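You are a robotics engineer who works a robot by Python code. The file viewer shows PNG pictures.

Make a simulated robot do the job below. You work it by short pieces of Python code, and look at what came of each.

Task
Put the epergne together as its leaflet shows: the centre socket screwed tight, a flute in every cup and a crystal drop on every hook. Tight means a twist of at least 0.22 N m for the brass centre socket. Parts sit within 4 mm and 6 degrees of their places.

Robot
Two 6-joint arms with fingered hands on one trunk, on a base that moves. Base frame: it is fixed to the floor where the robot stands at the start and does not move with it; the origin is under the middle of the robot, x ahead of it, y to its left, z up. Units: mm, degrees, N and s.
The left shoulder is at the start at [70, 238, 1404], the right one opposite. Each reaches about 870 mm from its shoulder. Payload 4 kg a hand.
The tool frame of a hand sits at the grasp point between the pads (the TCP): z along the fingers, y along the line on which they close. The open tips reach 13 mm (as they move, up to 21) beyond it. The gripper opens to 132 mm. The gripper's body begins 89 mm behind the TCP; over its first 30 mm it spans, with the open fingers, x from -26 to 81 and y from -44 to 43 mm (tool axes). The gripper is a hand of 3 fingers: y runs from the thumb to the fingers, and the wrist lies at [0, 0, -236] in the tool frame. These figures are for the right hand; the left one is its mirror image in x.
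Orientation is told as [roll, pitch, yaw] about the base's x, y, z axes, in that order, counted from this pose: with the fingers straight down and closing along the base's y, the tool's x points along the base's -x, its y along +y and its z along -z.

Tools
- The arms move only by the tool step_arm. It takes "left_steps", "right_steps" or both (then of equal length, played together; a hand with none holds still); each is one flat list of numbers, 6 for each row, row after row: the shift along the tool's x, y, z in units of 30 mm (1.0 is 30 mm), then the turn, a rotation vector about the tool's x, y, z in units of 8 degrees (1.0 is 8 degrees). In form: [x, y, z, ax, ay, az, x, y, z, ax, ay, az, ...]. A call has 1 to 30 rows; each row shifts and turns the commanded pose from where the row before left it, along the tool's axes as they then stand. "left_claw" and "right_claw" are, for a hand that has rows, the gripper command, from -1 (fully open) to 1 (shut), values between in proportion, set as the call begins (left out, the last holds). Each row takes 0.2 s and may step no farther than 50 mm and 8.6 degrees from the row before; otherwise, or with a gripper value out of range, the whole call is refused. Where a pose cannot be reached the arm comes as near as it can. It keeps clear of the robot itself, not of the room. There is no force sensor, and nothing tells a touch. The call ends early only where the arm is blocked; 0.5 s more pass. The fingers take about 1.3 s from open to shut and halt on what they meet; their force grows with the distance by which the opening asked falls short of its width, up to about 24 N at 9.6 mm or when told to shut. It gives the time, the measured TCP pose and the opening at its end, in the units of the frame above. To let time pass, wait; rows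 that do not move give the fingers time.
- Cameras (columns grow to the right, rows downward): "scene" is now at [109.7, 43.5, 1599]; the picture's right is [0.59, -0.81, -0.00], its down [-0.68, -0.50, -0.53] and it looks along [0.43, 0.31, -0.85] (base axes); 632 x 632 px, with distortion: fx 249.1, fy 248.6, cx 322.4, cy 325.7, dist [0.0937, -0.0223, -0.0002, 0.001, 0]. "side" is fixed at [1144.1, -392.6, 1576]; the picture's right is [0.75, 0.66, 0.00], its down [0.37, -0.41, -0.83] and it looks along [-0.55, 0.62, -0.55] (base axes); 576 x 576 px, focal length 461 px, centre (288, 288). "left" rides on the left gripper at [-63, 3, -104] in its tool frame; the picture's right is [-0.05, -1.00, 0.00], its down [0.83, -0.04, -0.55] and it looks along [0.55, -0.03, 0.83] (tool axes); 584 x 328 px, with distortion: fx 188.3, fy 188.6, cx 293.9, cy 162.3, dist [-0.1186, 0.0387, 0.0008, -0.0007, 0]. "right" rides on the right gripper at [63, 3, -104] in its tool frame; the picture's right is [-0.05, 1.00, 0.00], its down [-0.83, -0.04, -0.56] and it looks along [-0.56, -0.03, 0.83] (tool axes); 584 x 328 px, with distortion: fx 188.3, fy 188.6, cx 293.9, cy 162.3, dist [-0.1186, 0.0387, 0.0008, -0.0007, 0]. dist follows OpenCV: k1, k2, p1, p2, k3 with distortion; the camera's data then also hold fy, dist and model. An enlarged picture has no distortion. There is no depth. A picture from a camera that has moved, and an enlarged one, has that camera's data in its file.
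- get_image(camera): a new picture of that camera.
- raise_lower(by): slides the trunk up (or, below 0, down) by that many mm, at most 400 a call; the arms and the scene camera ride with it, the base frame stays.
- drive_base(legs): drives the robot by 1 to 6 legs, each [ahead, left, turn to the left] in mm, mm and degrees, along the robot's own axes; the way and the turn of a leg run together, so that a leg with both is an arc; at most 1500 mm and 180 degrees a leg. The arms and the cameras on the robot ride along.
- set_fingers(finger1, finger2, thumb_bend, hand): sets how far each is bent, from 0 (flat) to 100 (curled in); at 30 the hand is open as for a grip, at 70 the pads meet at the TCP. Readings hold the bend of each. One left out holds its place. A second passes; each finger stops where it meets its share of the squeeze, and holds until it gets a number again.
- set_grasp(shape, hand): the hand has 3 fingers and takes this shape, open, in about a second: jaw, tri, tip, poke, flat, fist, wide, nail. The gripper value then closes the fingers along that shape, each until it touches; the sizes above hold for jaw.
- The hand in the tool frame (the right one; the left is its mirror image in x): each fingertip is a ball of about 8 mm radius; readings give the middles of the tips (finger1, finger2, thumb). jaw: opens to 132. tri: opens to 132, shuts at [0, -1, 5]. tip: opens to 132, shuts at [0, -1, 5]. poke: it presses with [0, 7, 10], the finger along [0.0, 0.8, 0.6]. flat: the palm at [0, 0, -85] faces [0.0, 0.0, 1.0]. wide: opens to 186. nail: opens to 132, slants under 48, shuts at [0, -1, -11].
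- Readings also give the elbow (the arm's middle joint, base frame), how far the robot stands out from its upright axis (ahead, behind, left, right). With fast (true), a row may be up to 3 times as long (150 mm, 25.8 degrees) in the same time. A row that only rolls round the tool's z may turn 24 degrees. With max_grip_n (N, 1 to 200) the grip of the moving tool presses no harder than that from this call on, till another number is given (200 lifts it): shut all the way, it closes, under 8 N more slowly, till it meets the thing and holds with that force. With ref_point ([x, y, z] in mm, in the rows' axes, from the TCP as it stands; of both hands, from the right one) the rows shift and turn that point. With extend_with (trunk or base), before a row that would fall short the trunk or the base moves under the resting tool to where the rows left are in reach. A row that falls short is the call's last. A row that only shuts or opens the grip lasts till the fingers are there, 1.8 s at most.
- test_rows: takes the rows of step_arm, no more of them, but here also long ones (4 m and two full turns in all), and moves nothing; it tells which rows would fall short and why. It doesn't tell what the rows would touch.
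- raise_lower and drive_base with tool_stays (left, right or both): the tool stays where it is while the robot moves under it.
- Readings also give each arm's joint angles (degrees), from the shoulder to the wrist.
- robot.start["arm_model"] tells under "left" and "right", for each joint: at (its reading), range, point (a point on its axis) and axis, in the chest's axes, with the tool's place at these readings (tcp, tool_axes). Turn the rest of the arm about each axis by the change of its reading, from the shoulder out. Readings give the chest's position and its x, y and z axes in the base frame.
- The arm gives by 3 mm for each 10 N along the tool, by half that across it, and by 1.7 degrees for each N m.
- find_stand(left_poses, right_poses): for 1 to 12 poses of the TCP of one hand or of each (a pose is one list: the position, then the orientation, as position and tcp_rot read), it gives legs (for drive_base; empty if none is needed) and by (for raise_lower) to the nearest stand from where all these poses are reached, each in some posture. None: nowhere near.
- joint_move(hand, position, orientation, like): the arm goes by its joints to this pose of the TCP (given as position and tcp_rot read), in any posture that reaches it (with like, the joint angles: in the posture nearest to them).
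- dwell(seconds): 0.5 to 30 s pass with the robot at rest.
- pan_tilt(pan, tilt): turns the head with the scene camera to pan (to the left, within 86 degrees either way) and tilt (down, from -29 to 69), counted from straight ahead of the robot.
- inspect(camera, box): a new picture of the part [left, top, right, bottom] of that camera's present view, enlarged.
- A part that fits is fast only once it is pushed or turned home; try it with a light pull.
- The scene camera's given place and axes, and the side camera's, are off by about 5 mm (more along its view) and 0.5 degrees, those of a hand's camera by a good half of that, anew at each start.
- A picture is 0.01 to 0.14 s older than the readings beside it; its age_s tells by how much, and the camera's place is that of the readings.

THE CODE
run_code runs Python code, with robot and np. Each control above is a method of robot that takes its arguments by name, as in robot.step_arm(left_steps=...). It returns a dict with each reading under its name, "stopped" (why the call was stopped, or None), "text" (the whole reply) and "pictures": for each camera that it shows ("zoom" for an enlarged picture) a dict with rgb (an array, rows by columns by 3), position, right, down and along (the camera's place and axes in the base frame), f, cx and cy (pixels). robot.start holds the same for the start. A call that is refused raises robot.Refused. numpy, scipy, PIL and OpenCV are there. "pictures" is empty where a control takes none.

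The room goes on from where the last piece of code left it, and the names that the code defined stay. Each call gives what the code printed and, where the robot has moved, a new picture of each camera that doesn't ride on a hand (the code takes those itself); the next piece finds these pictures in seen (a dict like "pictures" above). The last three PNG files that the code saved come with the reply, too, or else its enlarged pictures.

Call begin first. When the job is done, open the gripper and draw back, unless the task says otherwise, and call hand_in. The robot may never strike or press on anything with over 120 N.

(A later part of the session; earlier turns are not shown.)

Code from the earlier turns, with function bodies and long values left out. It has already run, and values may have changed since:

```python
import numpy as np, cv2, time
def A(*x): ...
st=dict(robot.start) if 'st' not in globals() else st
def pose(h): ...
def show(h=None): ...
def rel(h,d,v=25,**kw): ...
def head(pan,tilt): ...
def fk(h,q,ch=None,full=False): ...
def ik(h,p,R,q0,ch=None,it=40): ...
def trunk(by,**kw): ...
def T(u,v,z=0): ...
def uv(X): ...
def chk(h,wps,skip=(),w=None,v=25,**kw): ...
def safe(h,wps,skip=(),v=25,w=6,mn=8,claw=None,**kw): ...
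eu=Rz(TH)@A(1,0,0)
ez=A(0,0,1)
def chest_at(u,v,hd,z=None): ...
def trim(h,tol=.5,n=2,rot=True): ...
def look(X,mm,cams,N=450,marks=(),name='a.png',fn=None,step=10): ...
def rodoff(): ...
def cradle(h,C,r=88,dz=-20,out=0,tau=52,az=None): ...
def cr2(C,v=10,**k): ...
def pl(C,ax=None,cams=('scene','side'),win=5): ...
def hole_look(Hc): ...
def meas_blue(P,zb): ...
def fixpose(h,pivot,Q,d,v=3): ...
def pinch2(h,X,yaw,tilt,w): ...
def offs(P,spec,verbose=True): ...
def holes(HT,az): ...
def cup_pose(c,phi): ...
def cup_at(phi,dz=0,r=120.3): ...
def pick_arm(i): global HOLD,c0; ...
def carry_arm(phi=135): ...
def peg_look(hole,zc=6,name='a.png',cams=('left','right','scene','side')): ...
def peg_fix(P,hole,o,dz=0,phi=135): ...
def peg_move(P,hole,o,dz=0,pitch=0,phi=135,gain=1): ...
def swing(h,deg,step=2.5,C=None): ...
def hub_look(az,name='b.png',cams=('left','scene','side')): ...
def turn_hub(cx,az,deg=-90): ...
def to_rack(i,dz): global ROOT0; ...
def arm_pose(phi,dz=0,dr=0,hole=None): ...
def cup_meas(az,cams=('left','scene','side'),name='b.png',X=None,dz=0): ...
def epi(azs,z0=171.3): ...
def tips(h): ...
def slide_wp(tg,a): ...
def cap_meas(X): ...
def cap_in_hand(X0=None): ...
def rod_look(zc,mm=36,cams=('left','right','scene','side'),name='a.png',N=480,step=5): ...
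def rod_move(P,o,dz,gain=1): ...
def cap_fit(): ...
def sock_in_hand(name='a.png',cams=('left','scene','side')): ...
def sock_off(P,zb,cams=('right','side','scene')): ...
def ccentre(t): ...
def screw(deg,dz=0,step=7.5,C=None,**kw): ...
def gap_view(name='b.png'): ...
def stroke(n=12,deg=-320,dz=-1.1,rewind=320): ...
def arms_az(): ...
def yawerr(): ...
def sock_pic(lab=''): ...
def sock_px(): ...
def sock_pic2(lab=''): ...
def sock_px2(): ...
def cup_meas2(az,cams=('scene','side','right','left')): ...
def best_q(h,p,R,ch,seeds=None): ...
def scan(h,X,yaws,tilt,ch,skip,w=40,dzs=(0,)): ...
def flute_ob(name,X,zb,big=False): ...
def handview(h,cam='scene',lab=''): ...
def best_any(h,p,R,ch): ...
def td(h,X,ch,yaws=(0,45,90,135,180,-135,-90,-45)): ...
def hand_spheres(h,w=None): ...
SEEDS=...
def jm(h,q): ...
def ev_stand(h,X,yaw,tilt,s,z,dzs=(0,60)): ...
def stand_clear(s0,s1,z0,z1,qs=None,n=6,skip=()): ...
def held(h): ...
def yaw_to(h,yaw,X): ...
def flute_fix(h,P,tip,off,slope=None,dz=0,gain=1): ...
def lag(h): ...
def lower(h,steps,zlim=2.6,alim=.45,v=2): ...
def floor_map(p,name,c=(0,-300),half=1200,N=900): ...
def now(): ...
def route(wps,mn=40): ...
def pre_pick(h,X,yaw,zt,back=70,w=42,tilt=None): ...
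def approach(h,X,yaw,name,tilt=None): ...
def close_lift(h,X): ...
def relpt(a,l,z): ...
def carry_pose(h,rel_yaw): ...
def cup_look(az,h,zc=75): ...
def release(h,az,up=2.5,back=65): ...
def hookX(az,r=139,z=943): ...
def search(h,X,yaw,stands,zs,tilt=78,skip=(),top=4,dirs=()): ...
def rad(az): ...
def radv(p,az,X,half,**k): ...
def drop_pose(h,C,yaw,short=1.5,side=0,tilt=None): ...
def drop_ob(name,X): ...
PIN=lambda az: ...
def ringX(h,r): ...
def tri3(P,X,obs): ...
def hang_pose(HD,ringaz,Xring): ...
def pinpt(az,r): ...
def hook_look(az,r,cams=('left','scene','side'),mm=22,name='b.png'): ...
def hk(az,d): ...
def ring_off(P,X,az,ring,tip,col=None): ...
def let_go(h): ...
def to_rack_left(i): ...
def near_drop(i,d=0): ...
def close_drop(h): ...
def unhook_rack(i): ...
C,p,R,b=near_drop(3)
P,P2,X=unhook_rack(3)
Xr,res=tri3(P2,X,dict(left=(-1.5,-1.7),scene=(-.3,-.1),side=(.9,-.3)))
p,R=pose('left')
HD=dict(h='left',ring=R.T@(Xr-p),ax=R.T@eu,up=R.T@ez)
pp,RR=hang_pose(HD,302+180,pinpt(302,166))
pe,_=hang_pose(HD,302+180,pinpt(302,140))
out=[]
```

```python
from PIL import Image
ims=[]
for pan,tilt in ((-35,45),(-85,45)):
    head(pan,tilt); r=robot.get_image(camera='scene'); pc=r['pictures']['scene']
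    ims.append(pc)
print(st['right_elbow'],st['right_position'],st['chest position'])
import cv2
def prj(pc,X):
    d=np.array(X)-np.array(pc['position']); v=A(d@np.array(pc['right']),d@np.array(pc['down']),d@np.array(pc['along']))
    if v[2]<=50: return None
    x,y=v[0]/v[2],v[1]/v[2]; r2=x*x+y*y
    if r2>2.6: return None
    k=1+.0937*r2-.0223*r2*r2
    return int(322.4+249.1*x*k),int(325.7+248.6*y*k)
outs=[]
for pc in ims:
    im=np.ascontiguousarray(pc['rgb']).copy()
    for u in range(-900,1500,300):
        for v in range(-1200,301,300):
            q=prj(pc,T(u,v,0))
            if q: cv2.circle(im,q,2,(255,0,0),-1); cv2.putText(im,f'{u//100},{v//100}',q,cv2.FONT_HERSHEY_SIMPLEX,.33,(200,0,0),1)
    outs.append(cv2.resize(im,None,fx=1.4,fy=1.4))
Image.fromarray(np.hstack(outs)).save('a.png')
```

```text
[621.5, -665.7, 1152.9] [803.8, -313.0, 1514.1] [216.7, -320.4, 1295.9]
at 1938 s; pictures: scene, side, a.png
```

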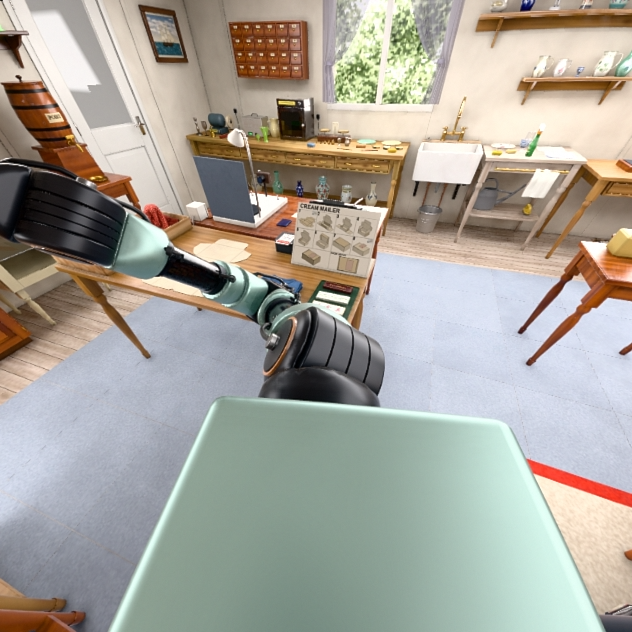

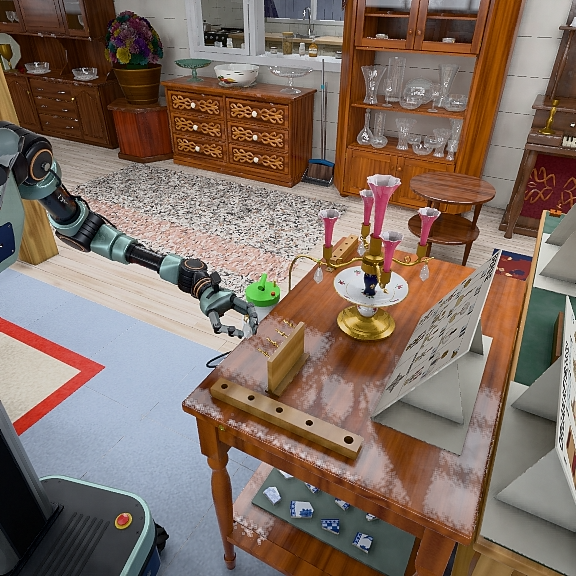

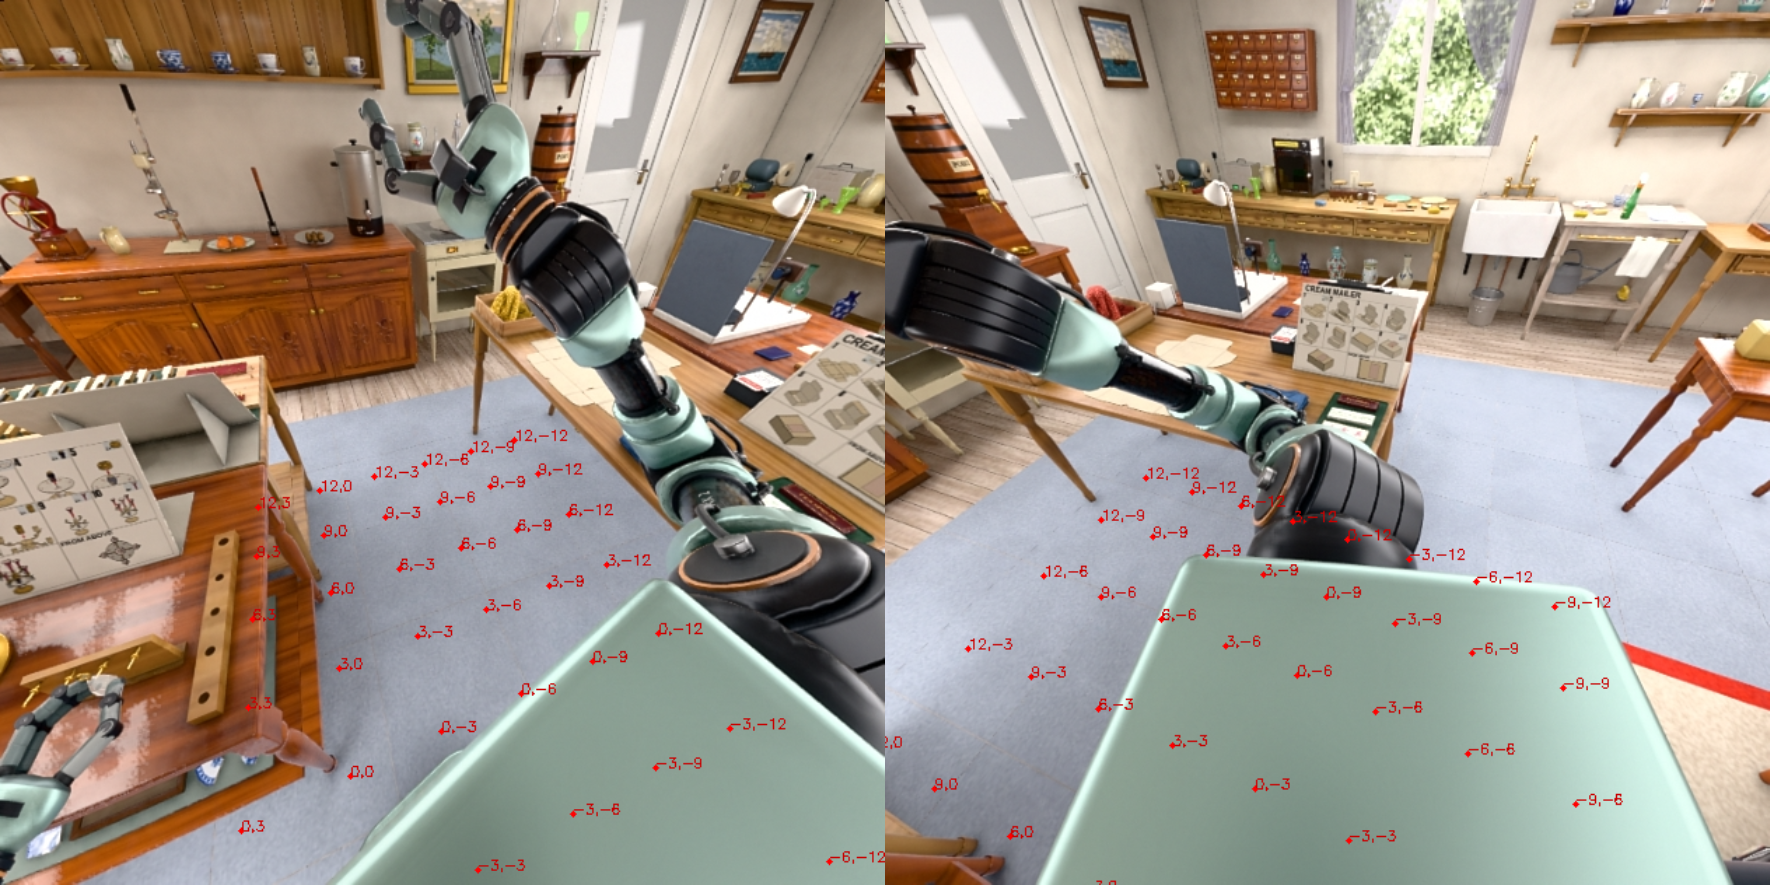

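```python
head(10,45)
route([(now()[0],now()[1],55),(-250,-480,90)],mn=25)
print(uv(pose('left')[0])); show('left')
SF=(720,-360,90); ch=chest_at(*SF,1160); qt=best_q('left',pp,RR,ch,SEEDS[:4]); qt,e=ik('left',pp+rad(302)*50,RR,qt,ch); print(qt.round(),e)
tg=fk('left',qt); print(uv(tg[0])); chk('left',[tg])
```

```text
None [356.1, -535.4, 103.2]
stand [-244.4 -480.2   90.4]
[-517.59   22.43  926.9 ]
left [ -21.7 -105.8  926.9] [ 38.5 -82.2  27.4] w 13.0 err [0. 0. 0.] [0. 0. 0.] q [-19.1, 35.3, 0.0, 99.3, 130.8, -32.0, -16.9]
[  6.  17.   0. 113.  -9. -38. 110.] 0.05911714031549226
[-593.73  170.3  1091.32]
left q [  6.  17.   0. 113.  -9. -38. 110.] err 0.2 margin 26.9 jump 36.2 [('table', (521, 'th', 0)), ('other', (547, 'upper-upper', 10)), ('fluterack', (568, 'th', 0)), ('droprack', (662, 'th', 0))]
at 1946 s; pictures: scene, side
```

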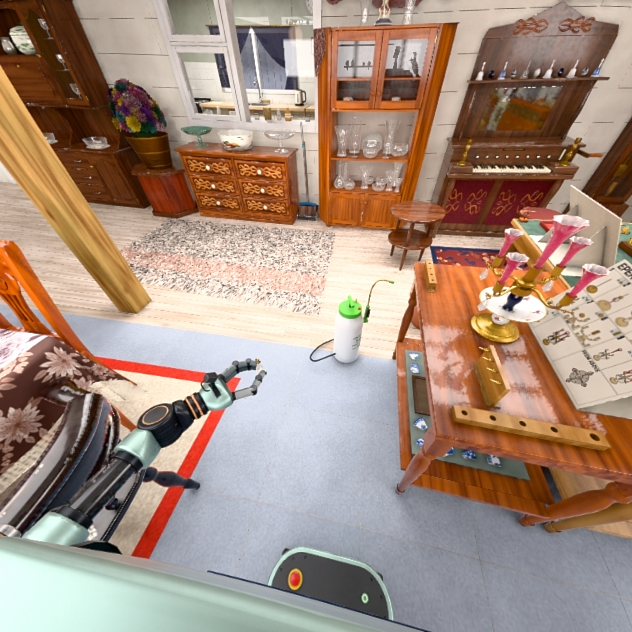

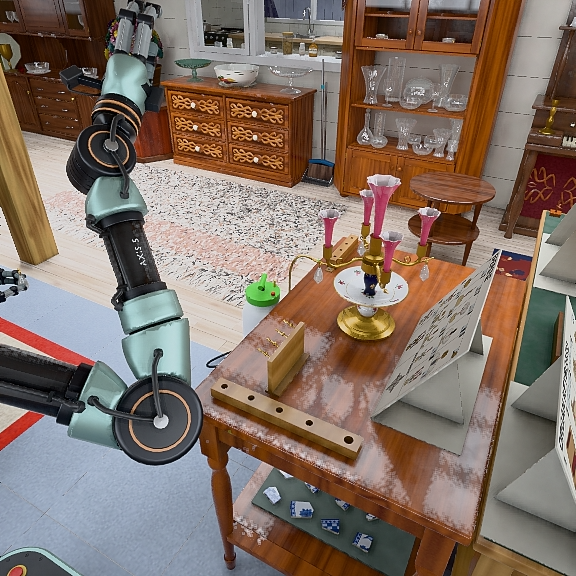

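```python
w1=fk('left',A(3,12,0,109,52,-34,49)); print(uv(w1[0]), w1[1]@HD['up'])
chk('left',[w1,tg]); print(uv(st['left_elbow']))
```

```text
[-439.63  151.97 1050.47] [ 0.   -0.01  1.  ]
left q [  6.  17.   0. 113.  -9. -38. 110.] err 0.0 margin 21.5 jump 11.7 [('table', (486, 'th', 8)), ('fluterack', (521, 'th', 8)), ('other', (533, 'upper-upper', 8)), ('droprack', (585, 'th', 8))]
[-668.59 -472.93 1036.4 ]
at 1946 s; pictures: none, as the robot has not moved
```

```python
safe('left',[w1,tg],v=18,w=5,mn=100); show('left')
route([(200,-520,90)],mn=60)
head(0,45)
print(uv(pose('left')[0]), uv(st['right_elbow']), uv(st['right_position']), uv(st['left_elbow']))
```

```text
left [-130.    19.9 1090.7] [ 38.3 -81.8  74.6] w 13.4 err [-1.3  -1.63 -0.62] [-0.3   0.12  0.15] q [5.5, 17.4, 0.0, 113.7, -9.1, -38.1, 110.3]
None [796.3, -473.2, 104.3]
stand [ 198.7 -517.1   91.5]
[-155.82  130.67 1091.6 ] [ 687.14 -302.14 1154.8 ] [ 455.25   19.12 1514.3 ] [-138.68 -395.09  994.6 ]
at 1955 s; pictures: scene, side
```

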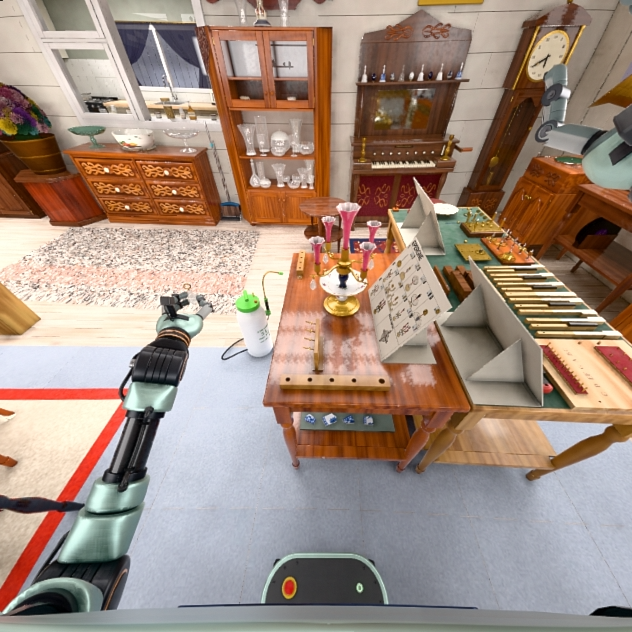

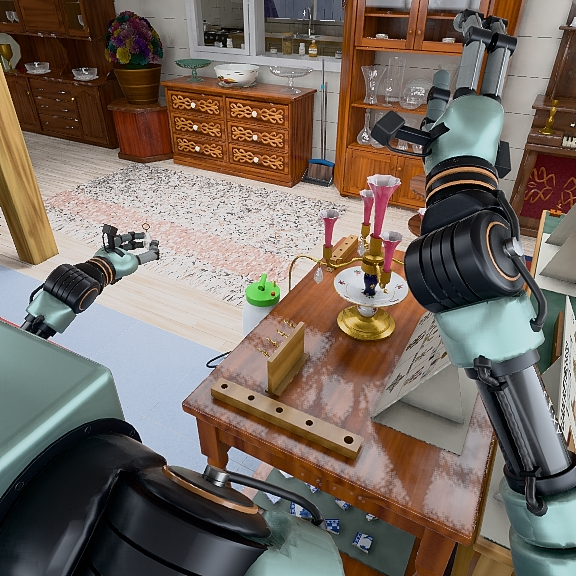

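```python
route([(720,-520,90)],mn=60)
head(25,45)
print(stand_clear(now(),now(),1296,1160))
trunk(1160-st['chest position'][2])
print(stand_clear(now(),(720,-360,90),1160,1160))
route([(720,-420,90)],mn=40)
print(uv(pose('left')[0]), uv(st['right_elbow']), uv(st['right_position']), uv(st['left_elbow']))
```

```text
None [1303.1, -357.5, 103.6]
stand [ 718.5 -516.5   90.8]
{'left': ('leaflet', (74, 'th', 0)), 'right': ('leaflet', (519, 'th', 0))}
{'left': ('leaflet', (35, 'lump', 0)), 'right': ('leaflet', (501, 'th', 0))}
None [1283.5, -264.4, 102.6]
stand [ 720.  -421.4   89.8]
[381.04 235.02 955.1 ] [1215.53 -216.99 1016.8 ] [ 989.41  107.06 1378.5 ] [ 390.03 -288.27  860.1 ]
at 1965 s; pictures: scene, side
```

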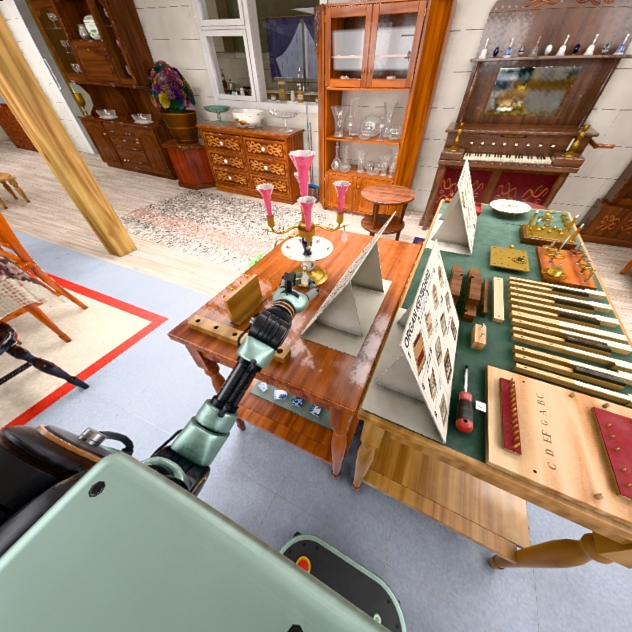

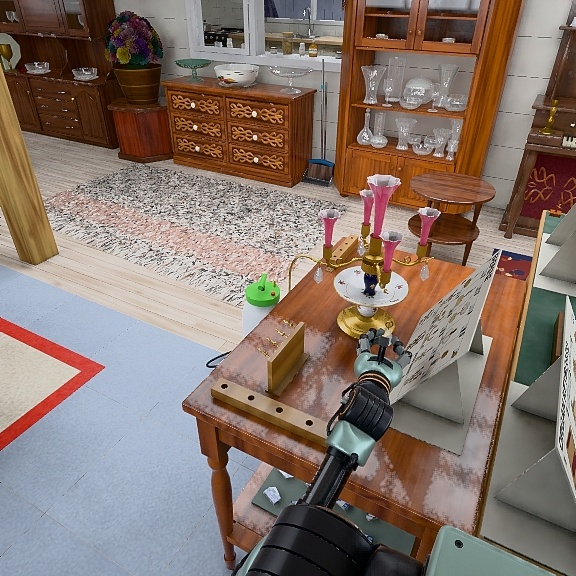

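```python
route([(712,-365,90)],mn=30)
chk('left',[(pp+rad(302)*25,RR),(pp,RR),(pe,RR)])
safe('left',[(pp+rad(302)*25,RR)],v=10,mn=10); trim('left'); show('left')
X=pinpt(302,168)
P=look(X,50,('left','scene','side'),N=600,name='b.png',step=10,marks=[ringX('left',HD['ring']),pinpt(302,155.5),pinpt(302,135)])
```

```text
None [1263.1, -211.0, 102.5]
stand [ 712.  -364.8   89.7]
left q [ 17.  19.   0.  96.  -4. -31. 107.] err 0.1 margin 27.0 jump 5.8 [('E3h', (12, 'f', 4)), ('E3b', (16, 'f', 4)), ('E3cup', (22, 'f', 4)), ('E3a', (36, 'f', 4))]
left [776.2 373.8 958.3] [ 39.  -82.5  72.9] w 13.8 err [2.2  0.96 2.16] [ 0.32  0.02 -0.11] q [9.3, 17.1, 0.0, 108.7, -8.0, -36.1, 109.4]
at 1969 s; pictures: scene, side, b.png
```

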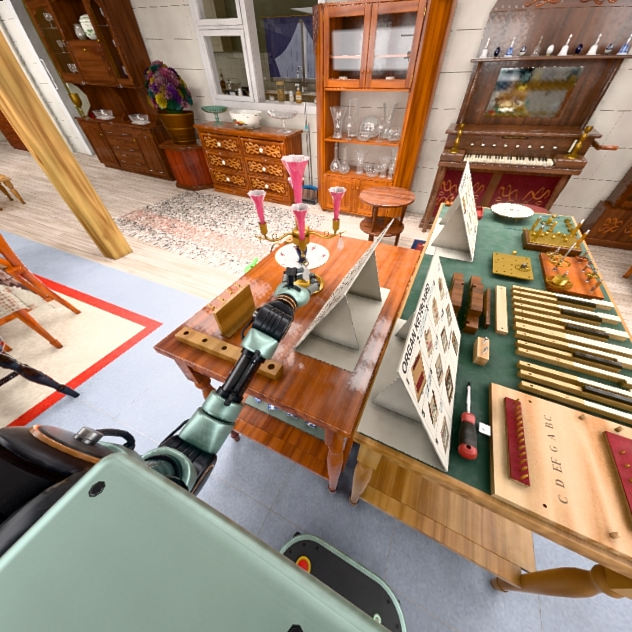

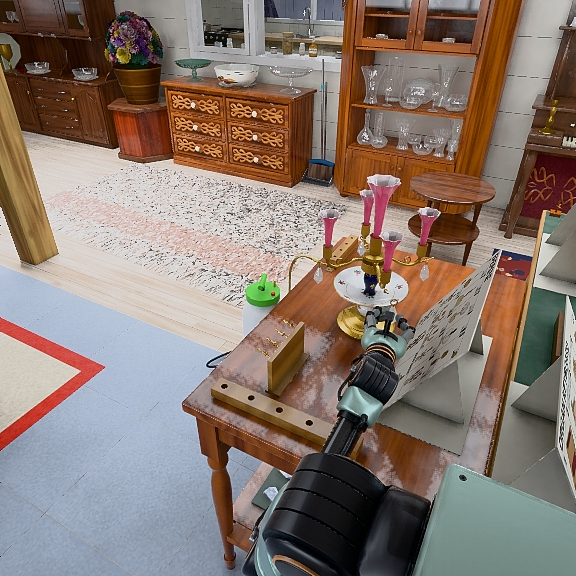

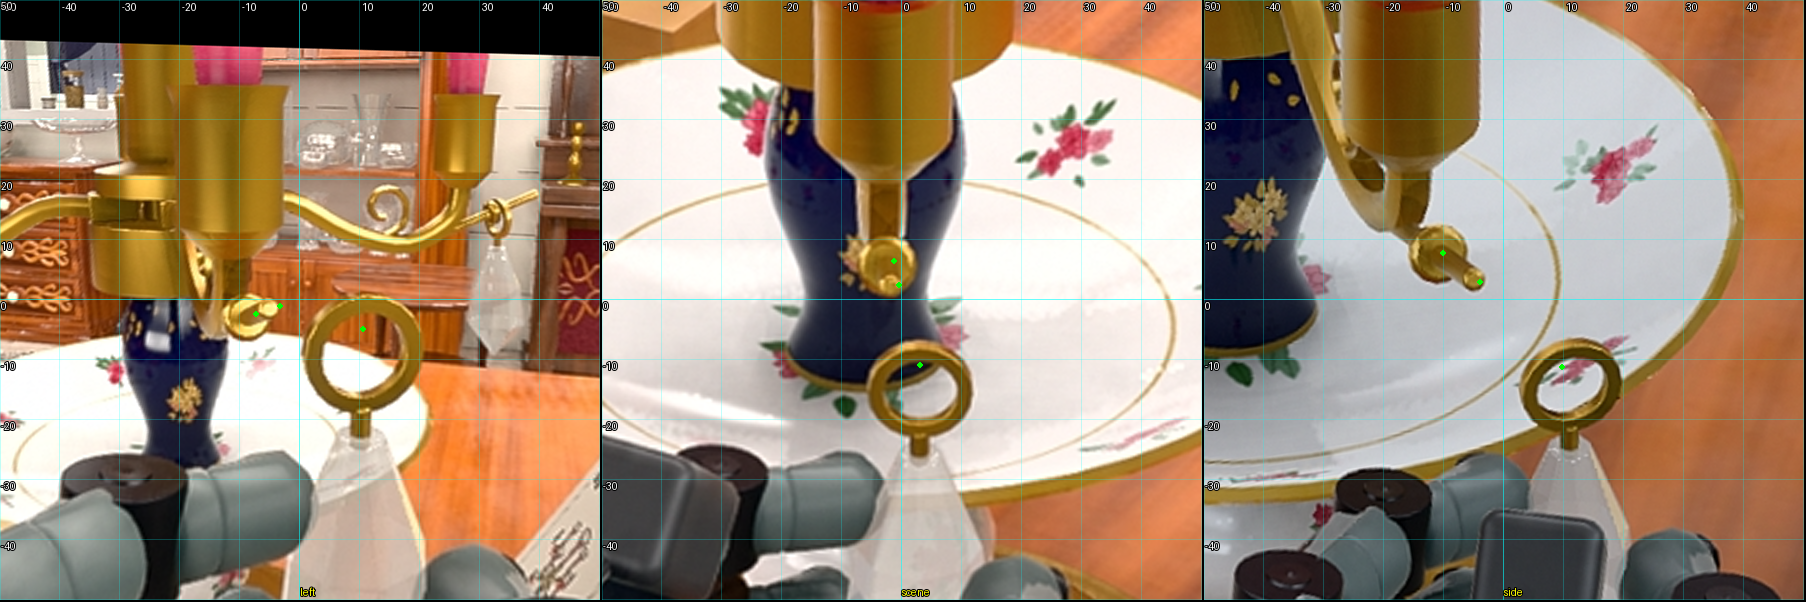

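```python
Xg=ringX('left',A(-38.4,3.5,4))
P=look(Xg-ez*27,42,('left','scene','side'),N=600,name='a.png',step=5); print(st['left_fingertips'],st['left_width'])
```

```text
[[-11.8, 14.9, 5.0], [11.5, 16.8, 5.9], [0.0, -16.8, 4.6]] 13.8
at 1969 s; pictures: a.png
```

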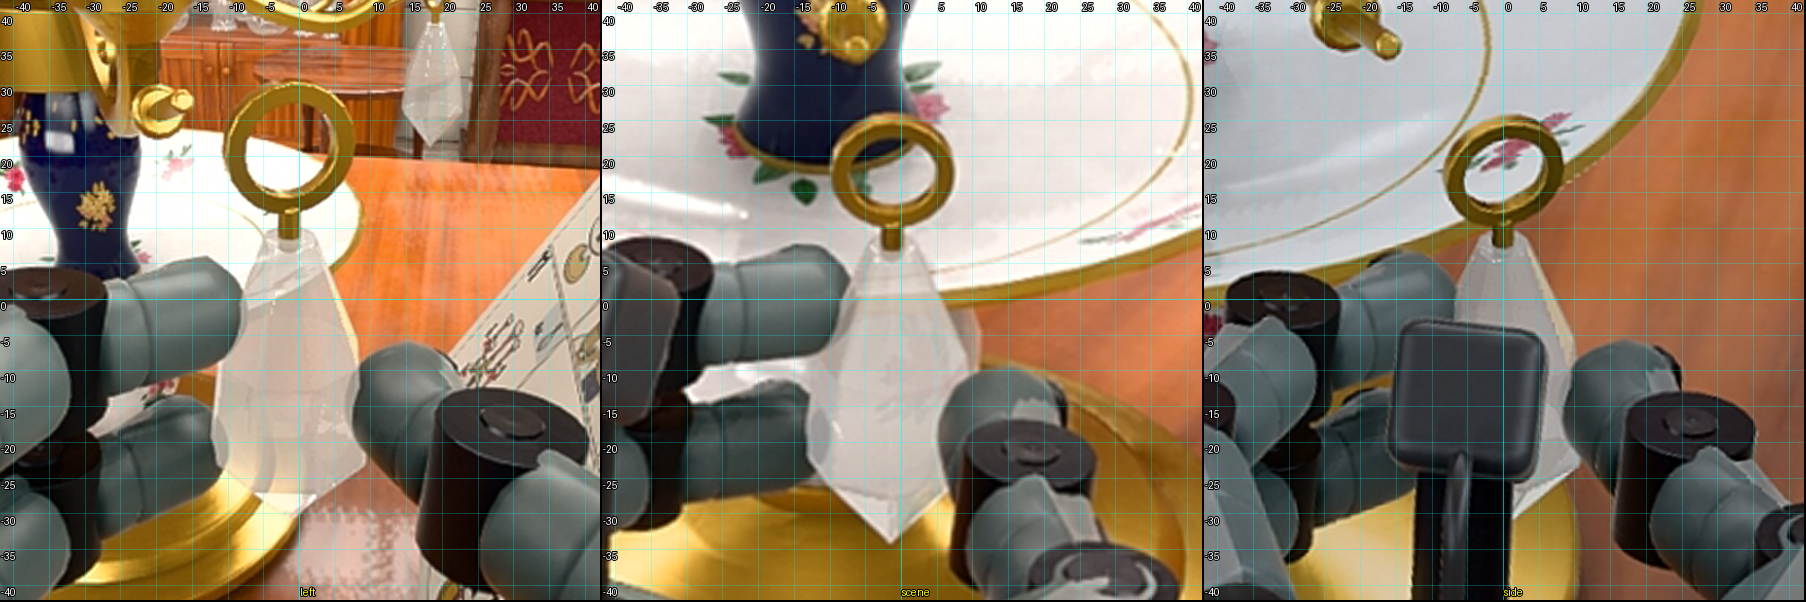

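```python
safe('left',[(pp+PIN(302)*3,RR)],v=6,mn=3); show('left')
P2,X=hook_look(302,158)
```

```text
left [760.3 389.6 956.5] [ 39.1 -82.5  72.8] w 13.8 err [ 1.92  1.03 -0.62] [ 0.32  0.03 -0.11] q [12.5, 18.1, 0.0, 104.4, -6.1, -34.7, 108.5]
at 1970 s; pictures: scene, side, b.png
```

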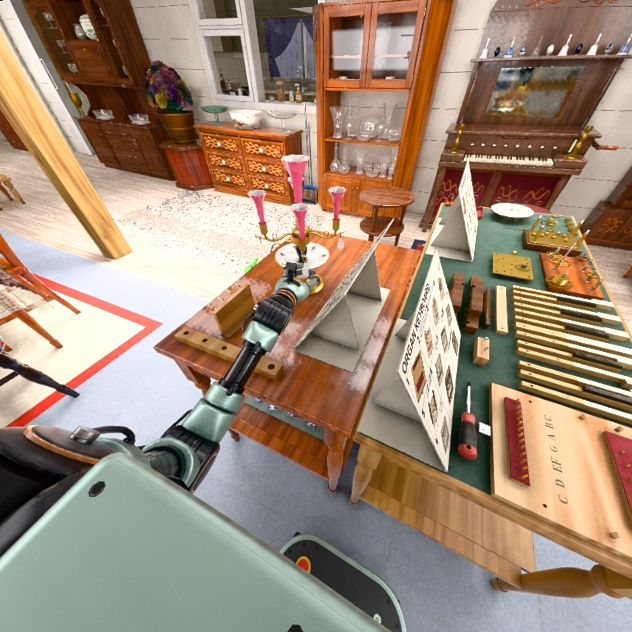

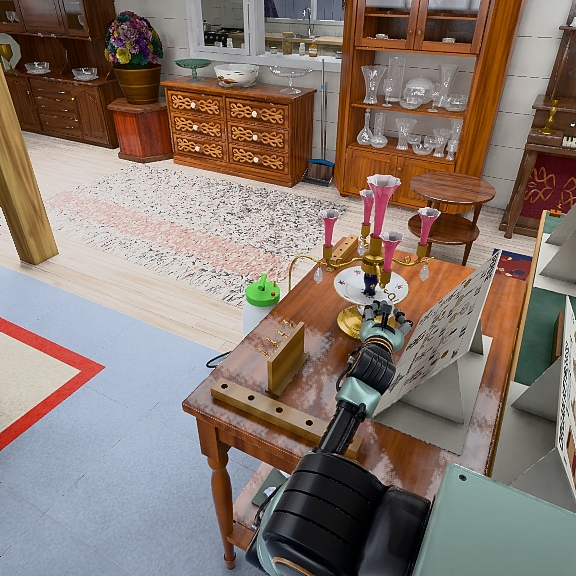

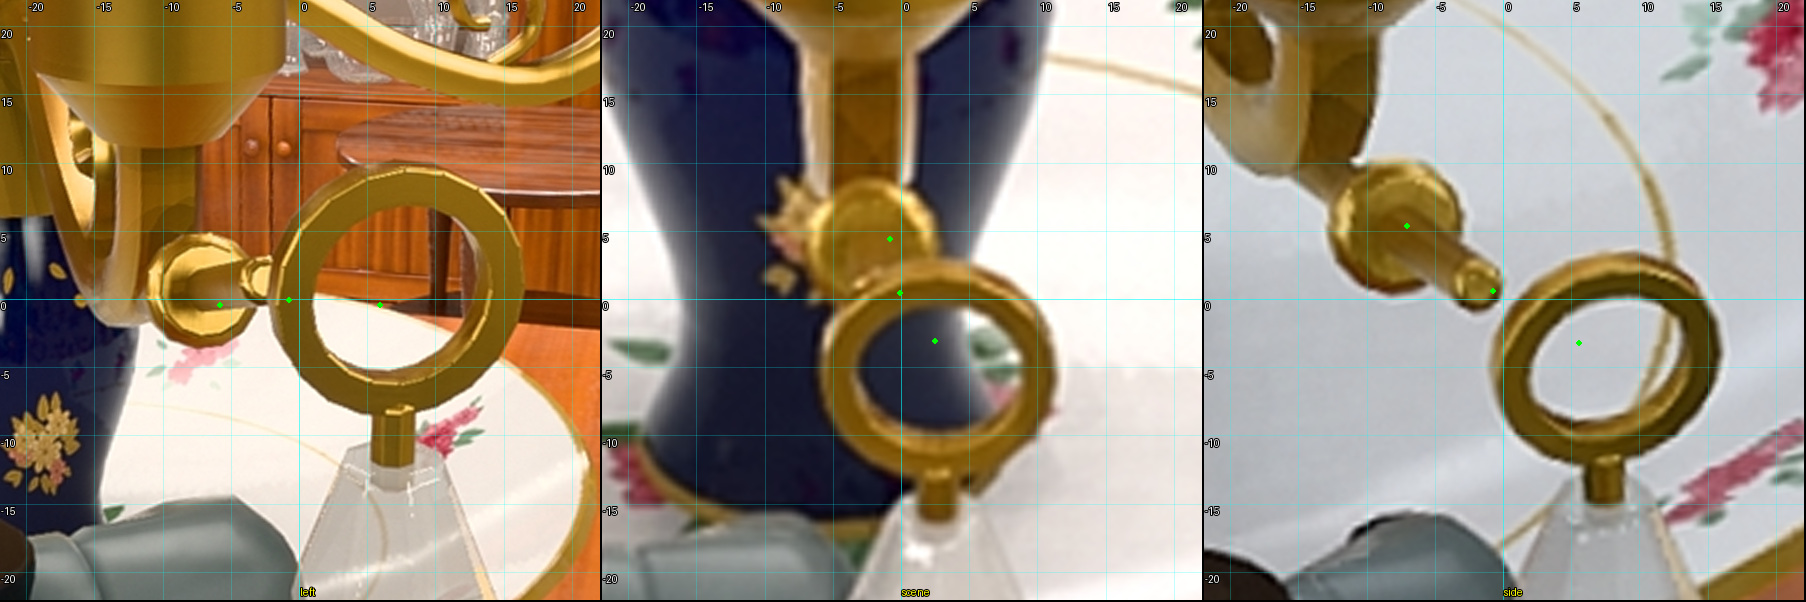

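```python
s_,e_=ring_off(P2,X,302,dict(left=(7.1,.8),scene=(2.7,-5.1),side=(7.5,-4.4)),dict(left=(-2.6,1.5),scene=(-1.7,.3),side=(-1.9,1.0)))
rel('left',-e_-PIN(302)*4,v=3)
P2,X=hook_look(302,158)
```

```text
ring-tip (rad,tan,z) [18.   3.6  4.3] off the pin line [-0.   3.6 -1.9] [1.1 1.  0.3] [0.8 0.9 0.3] tip [ 2.3 -2.1  2.1]
at 1971 s; pictures: scene, side, b.png
```

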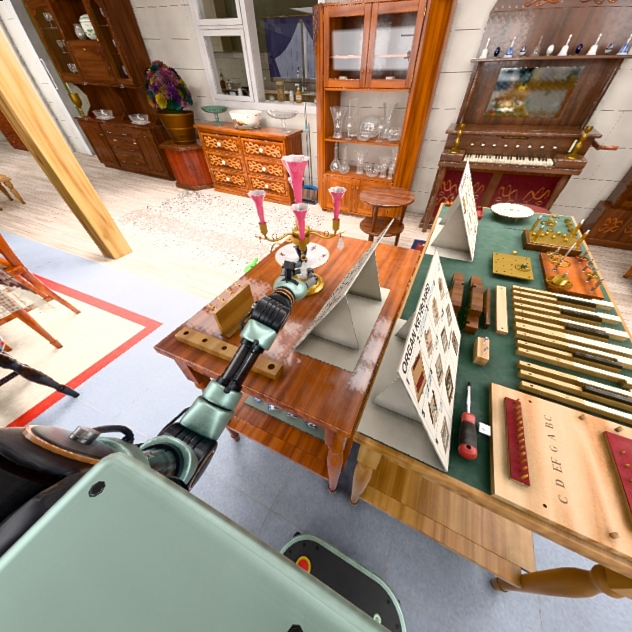

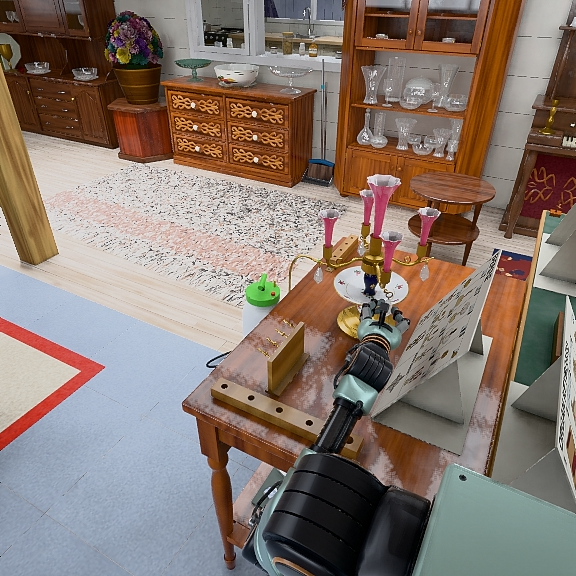

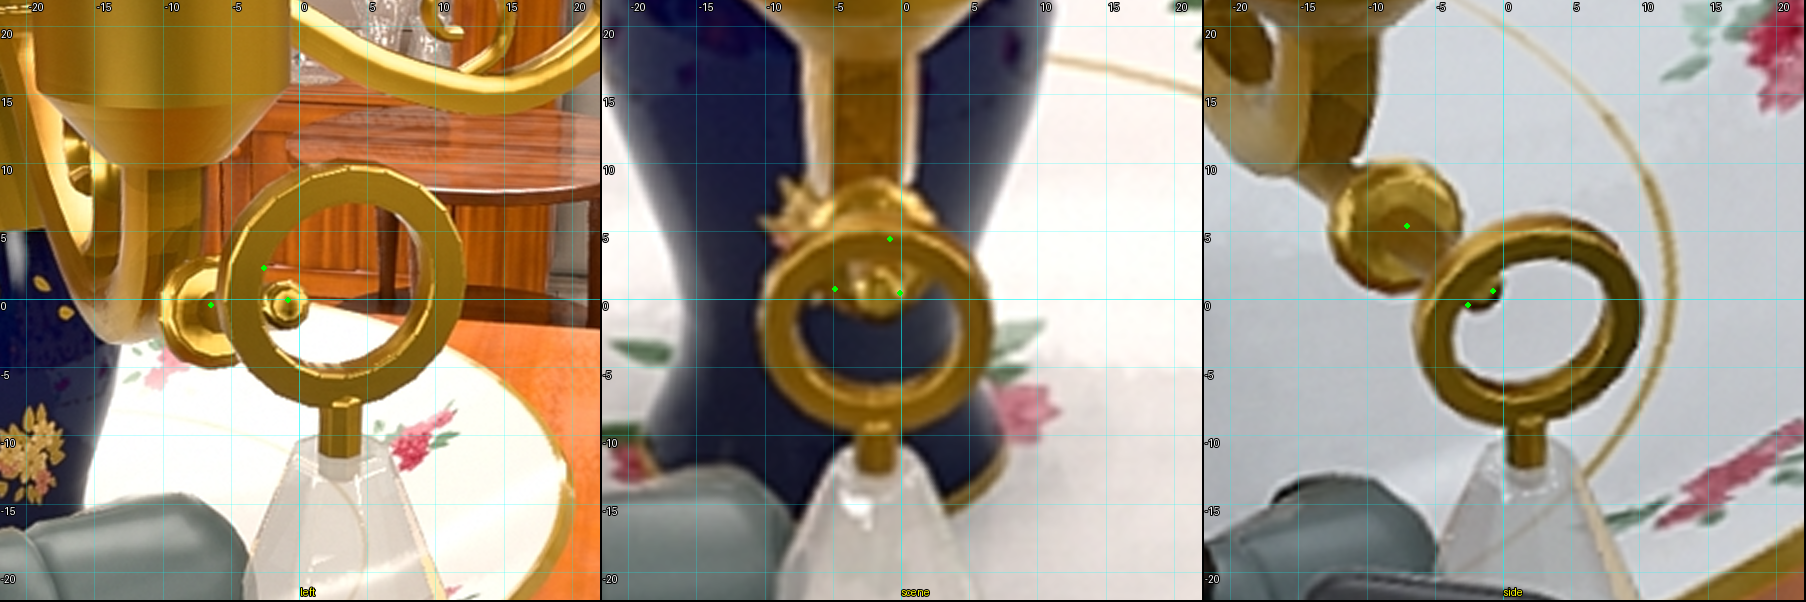

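```python
s_,e_=ring_off(P2,X,302,dict(left=(3.0,1.1),scene=(-1.8,-1.8),side=(1.8,-1.5)),dict(left=(-1.0,-.4),scene=(-1.6,.4),side=(-1.9,1.0)))
rel('left',-e_*.7-PIN(302)*7,v=3)
P2,X=hook_look(302,156)
```

```text
ring-tip (rad,tan,z) [13.9 -0.8  5.8] off the pin line [-0.  -0.8  1. ] [0.5 0.5 0.7] [0.8 0.5 0.6] tip [ 0.5 -1.1  0.4]
at 1972 s; pictures: scene, side, b.png
```

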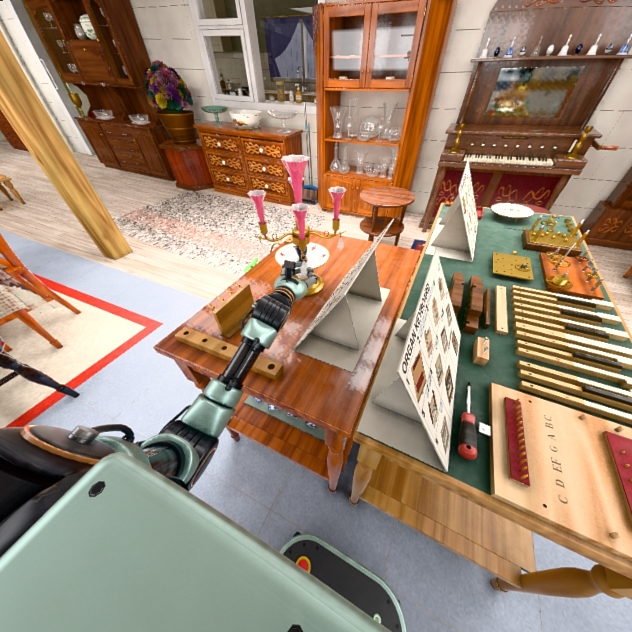

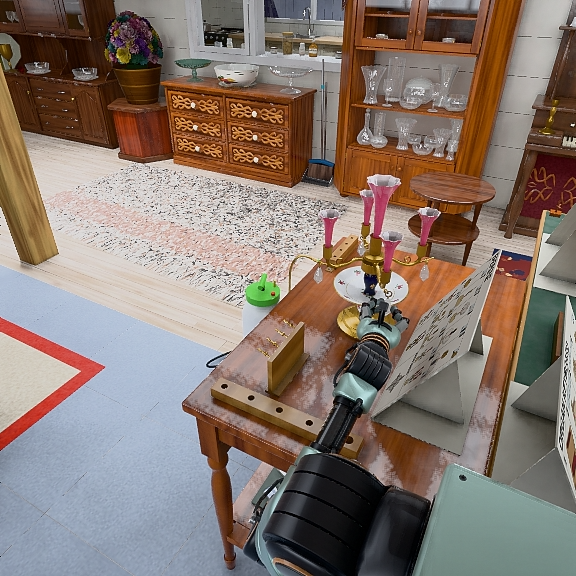

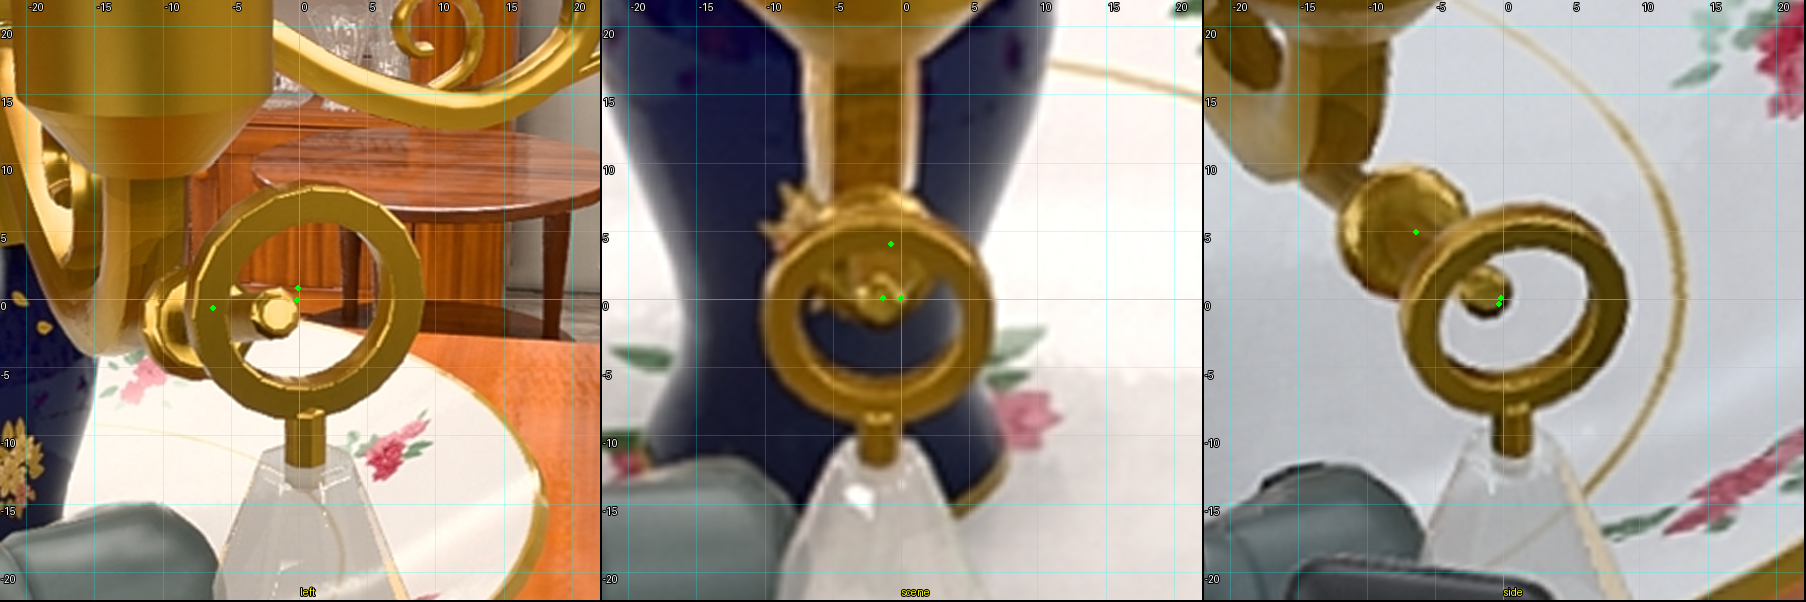

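```python
s_,e_=ring_off(P2,X,302,dict(left=(.5,-.2),scene=(-1.6,-1.1),side=(.7,-.7)),dict(left=(-1.7,-1.1),scene=(-1.5,0),side=(-1.3,.5)))
rel('left',-e_*.7-PIN(302)*13,v=3)
P2,X=hook_look(302,148)
```

```text
ring-tip (rad,tan,z) [ 7.4 -0.4  3.2] off the pin line [-0.  -0.4  0.6] [0.3 0.5 0.7] [0.4 0.5 0.6] tip [-2.  -0.9 -1.2]
at 1974 s; pictures: scene, side, b.png
```

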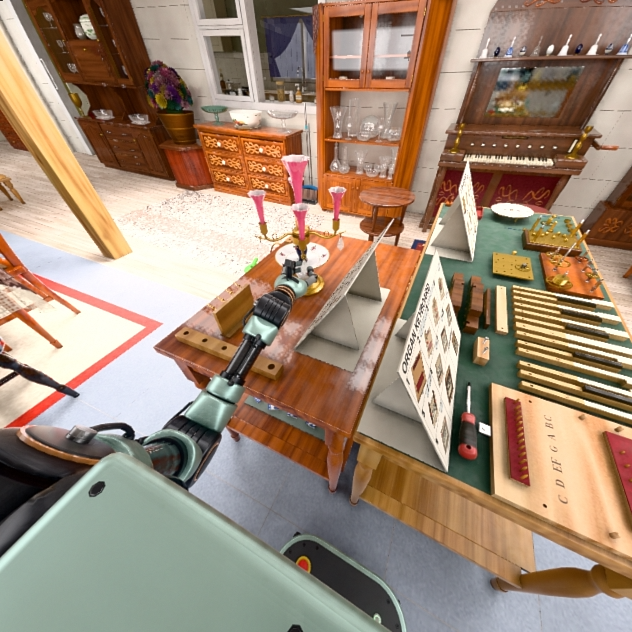

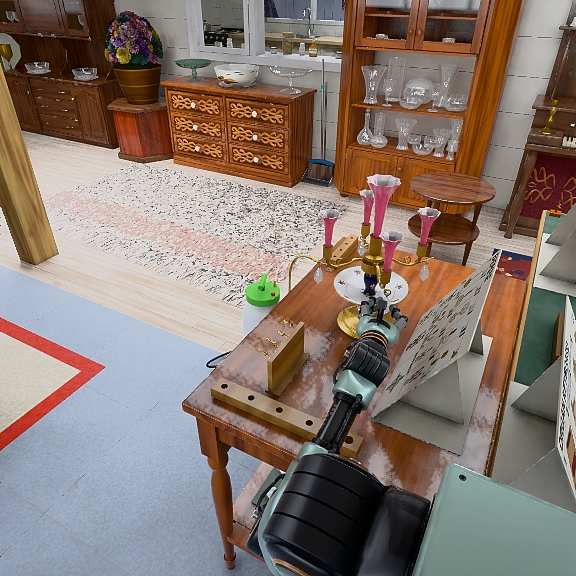

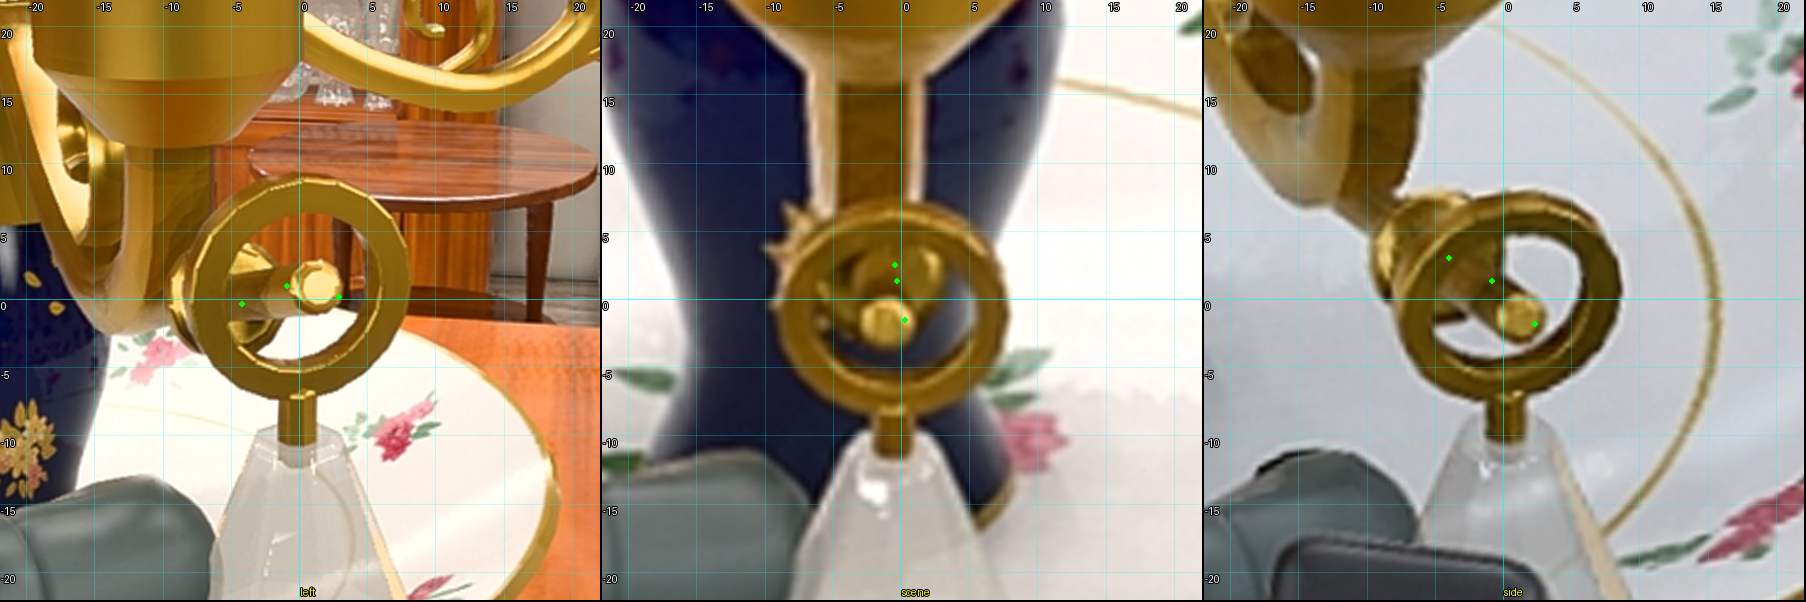

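```python
s_,e_=ring_off(P2,X,302,dict(left=(.1,.9),scene=(-.6,-.5),side=(.4,.3)),dict(left=(1.4,1.0),scene=(-1.1,-1.7),side=(1.2,-1.3)))
rel('left',-e_*.7-PIN(302)*8,v=3)
P2,X=hook_look(302,143)
```

```text
ring-tip (rad,tan,z) [-5.3  0.8 -1.7] off the pin line [0.  0.8 0.1] [0.3 0.6 0.5] [0.4 0.6 0.3] tip [ 0.4 -1.4  0.8]
at 1975 s; pictures: scene, side, b.png
```

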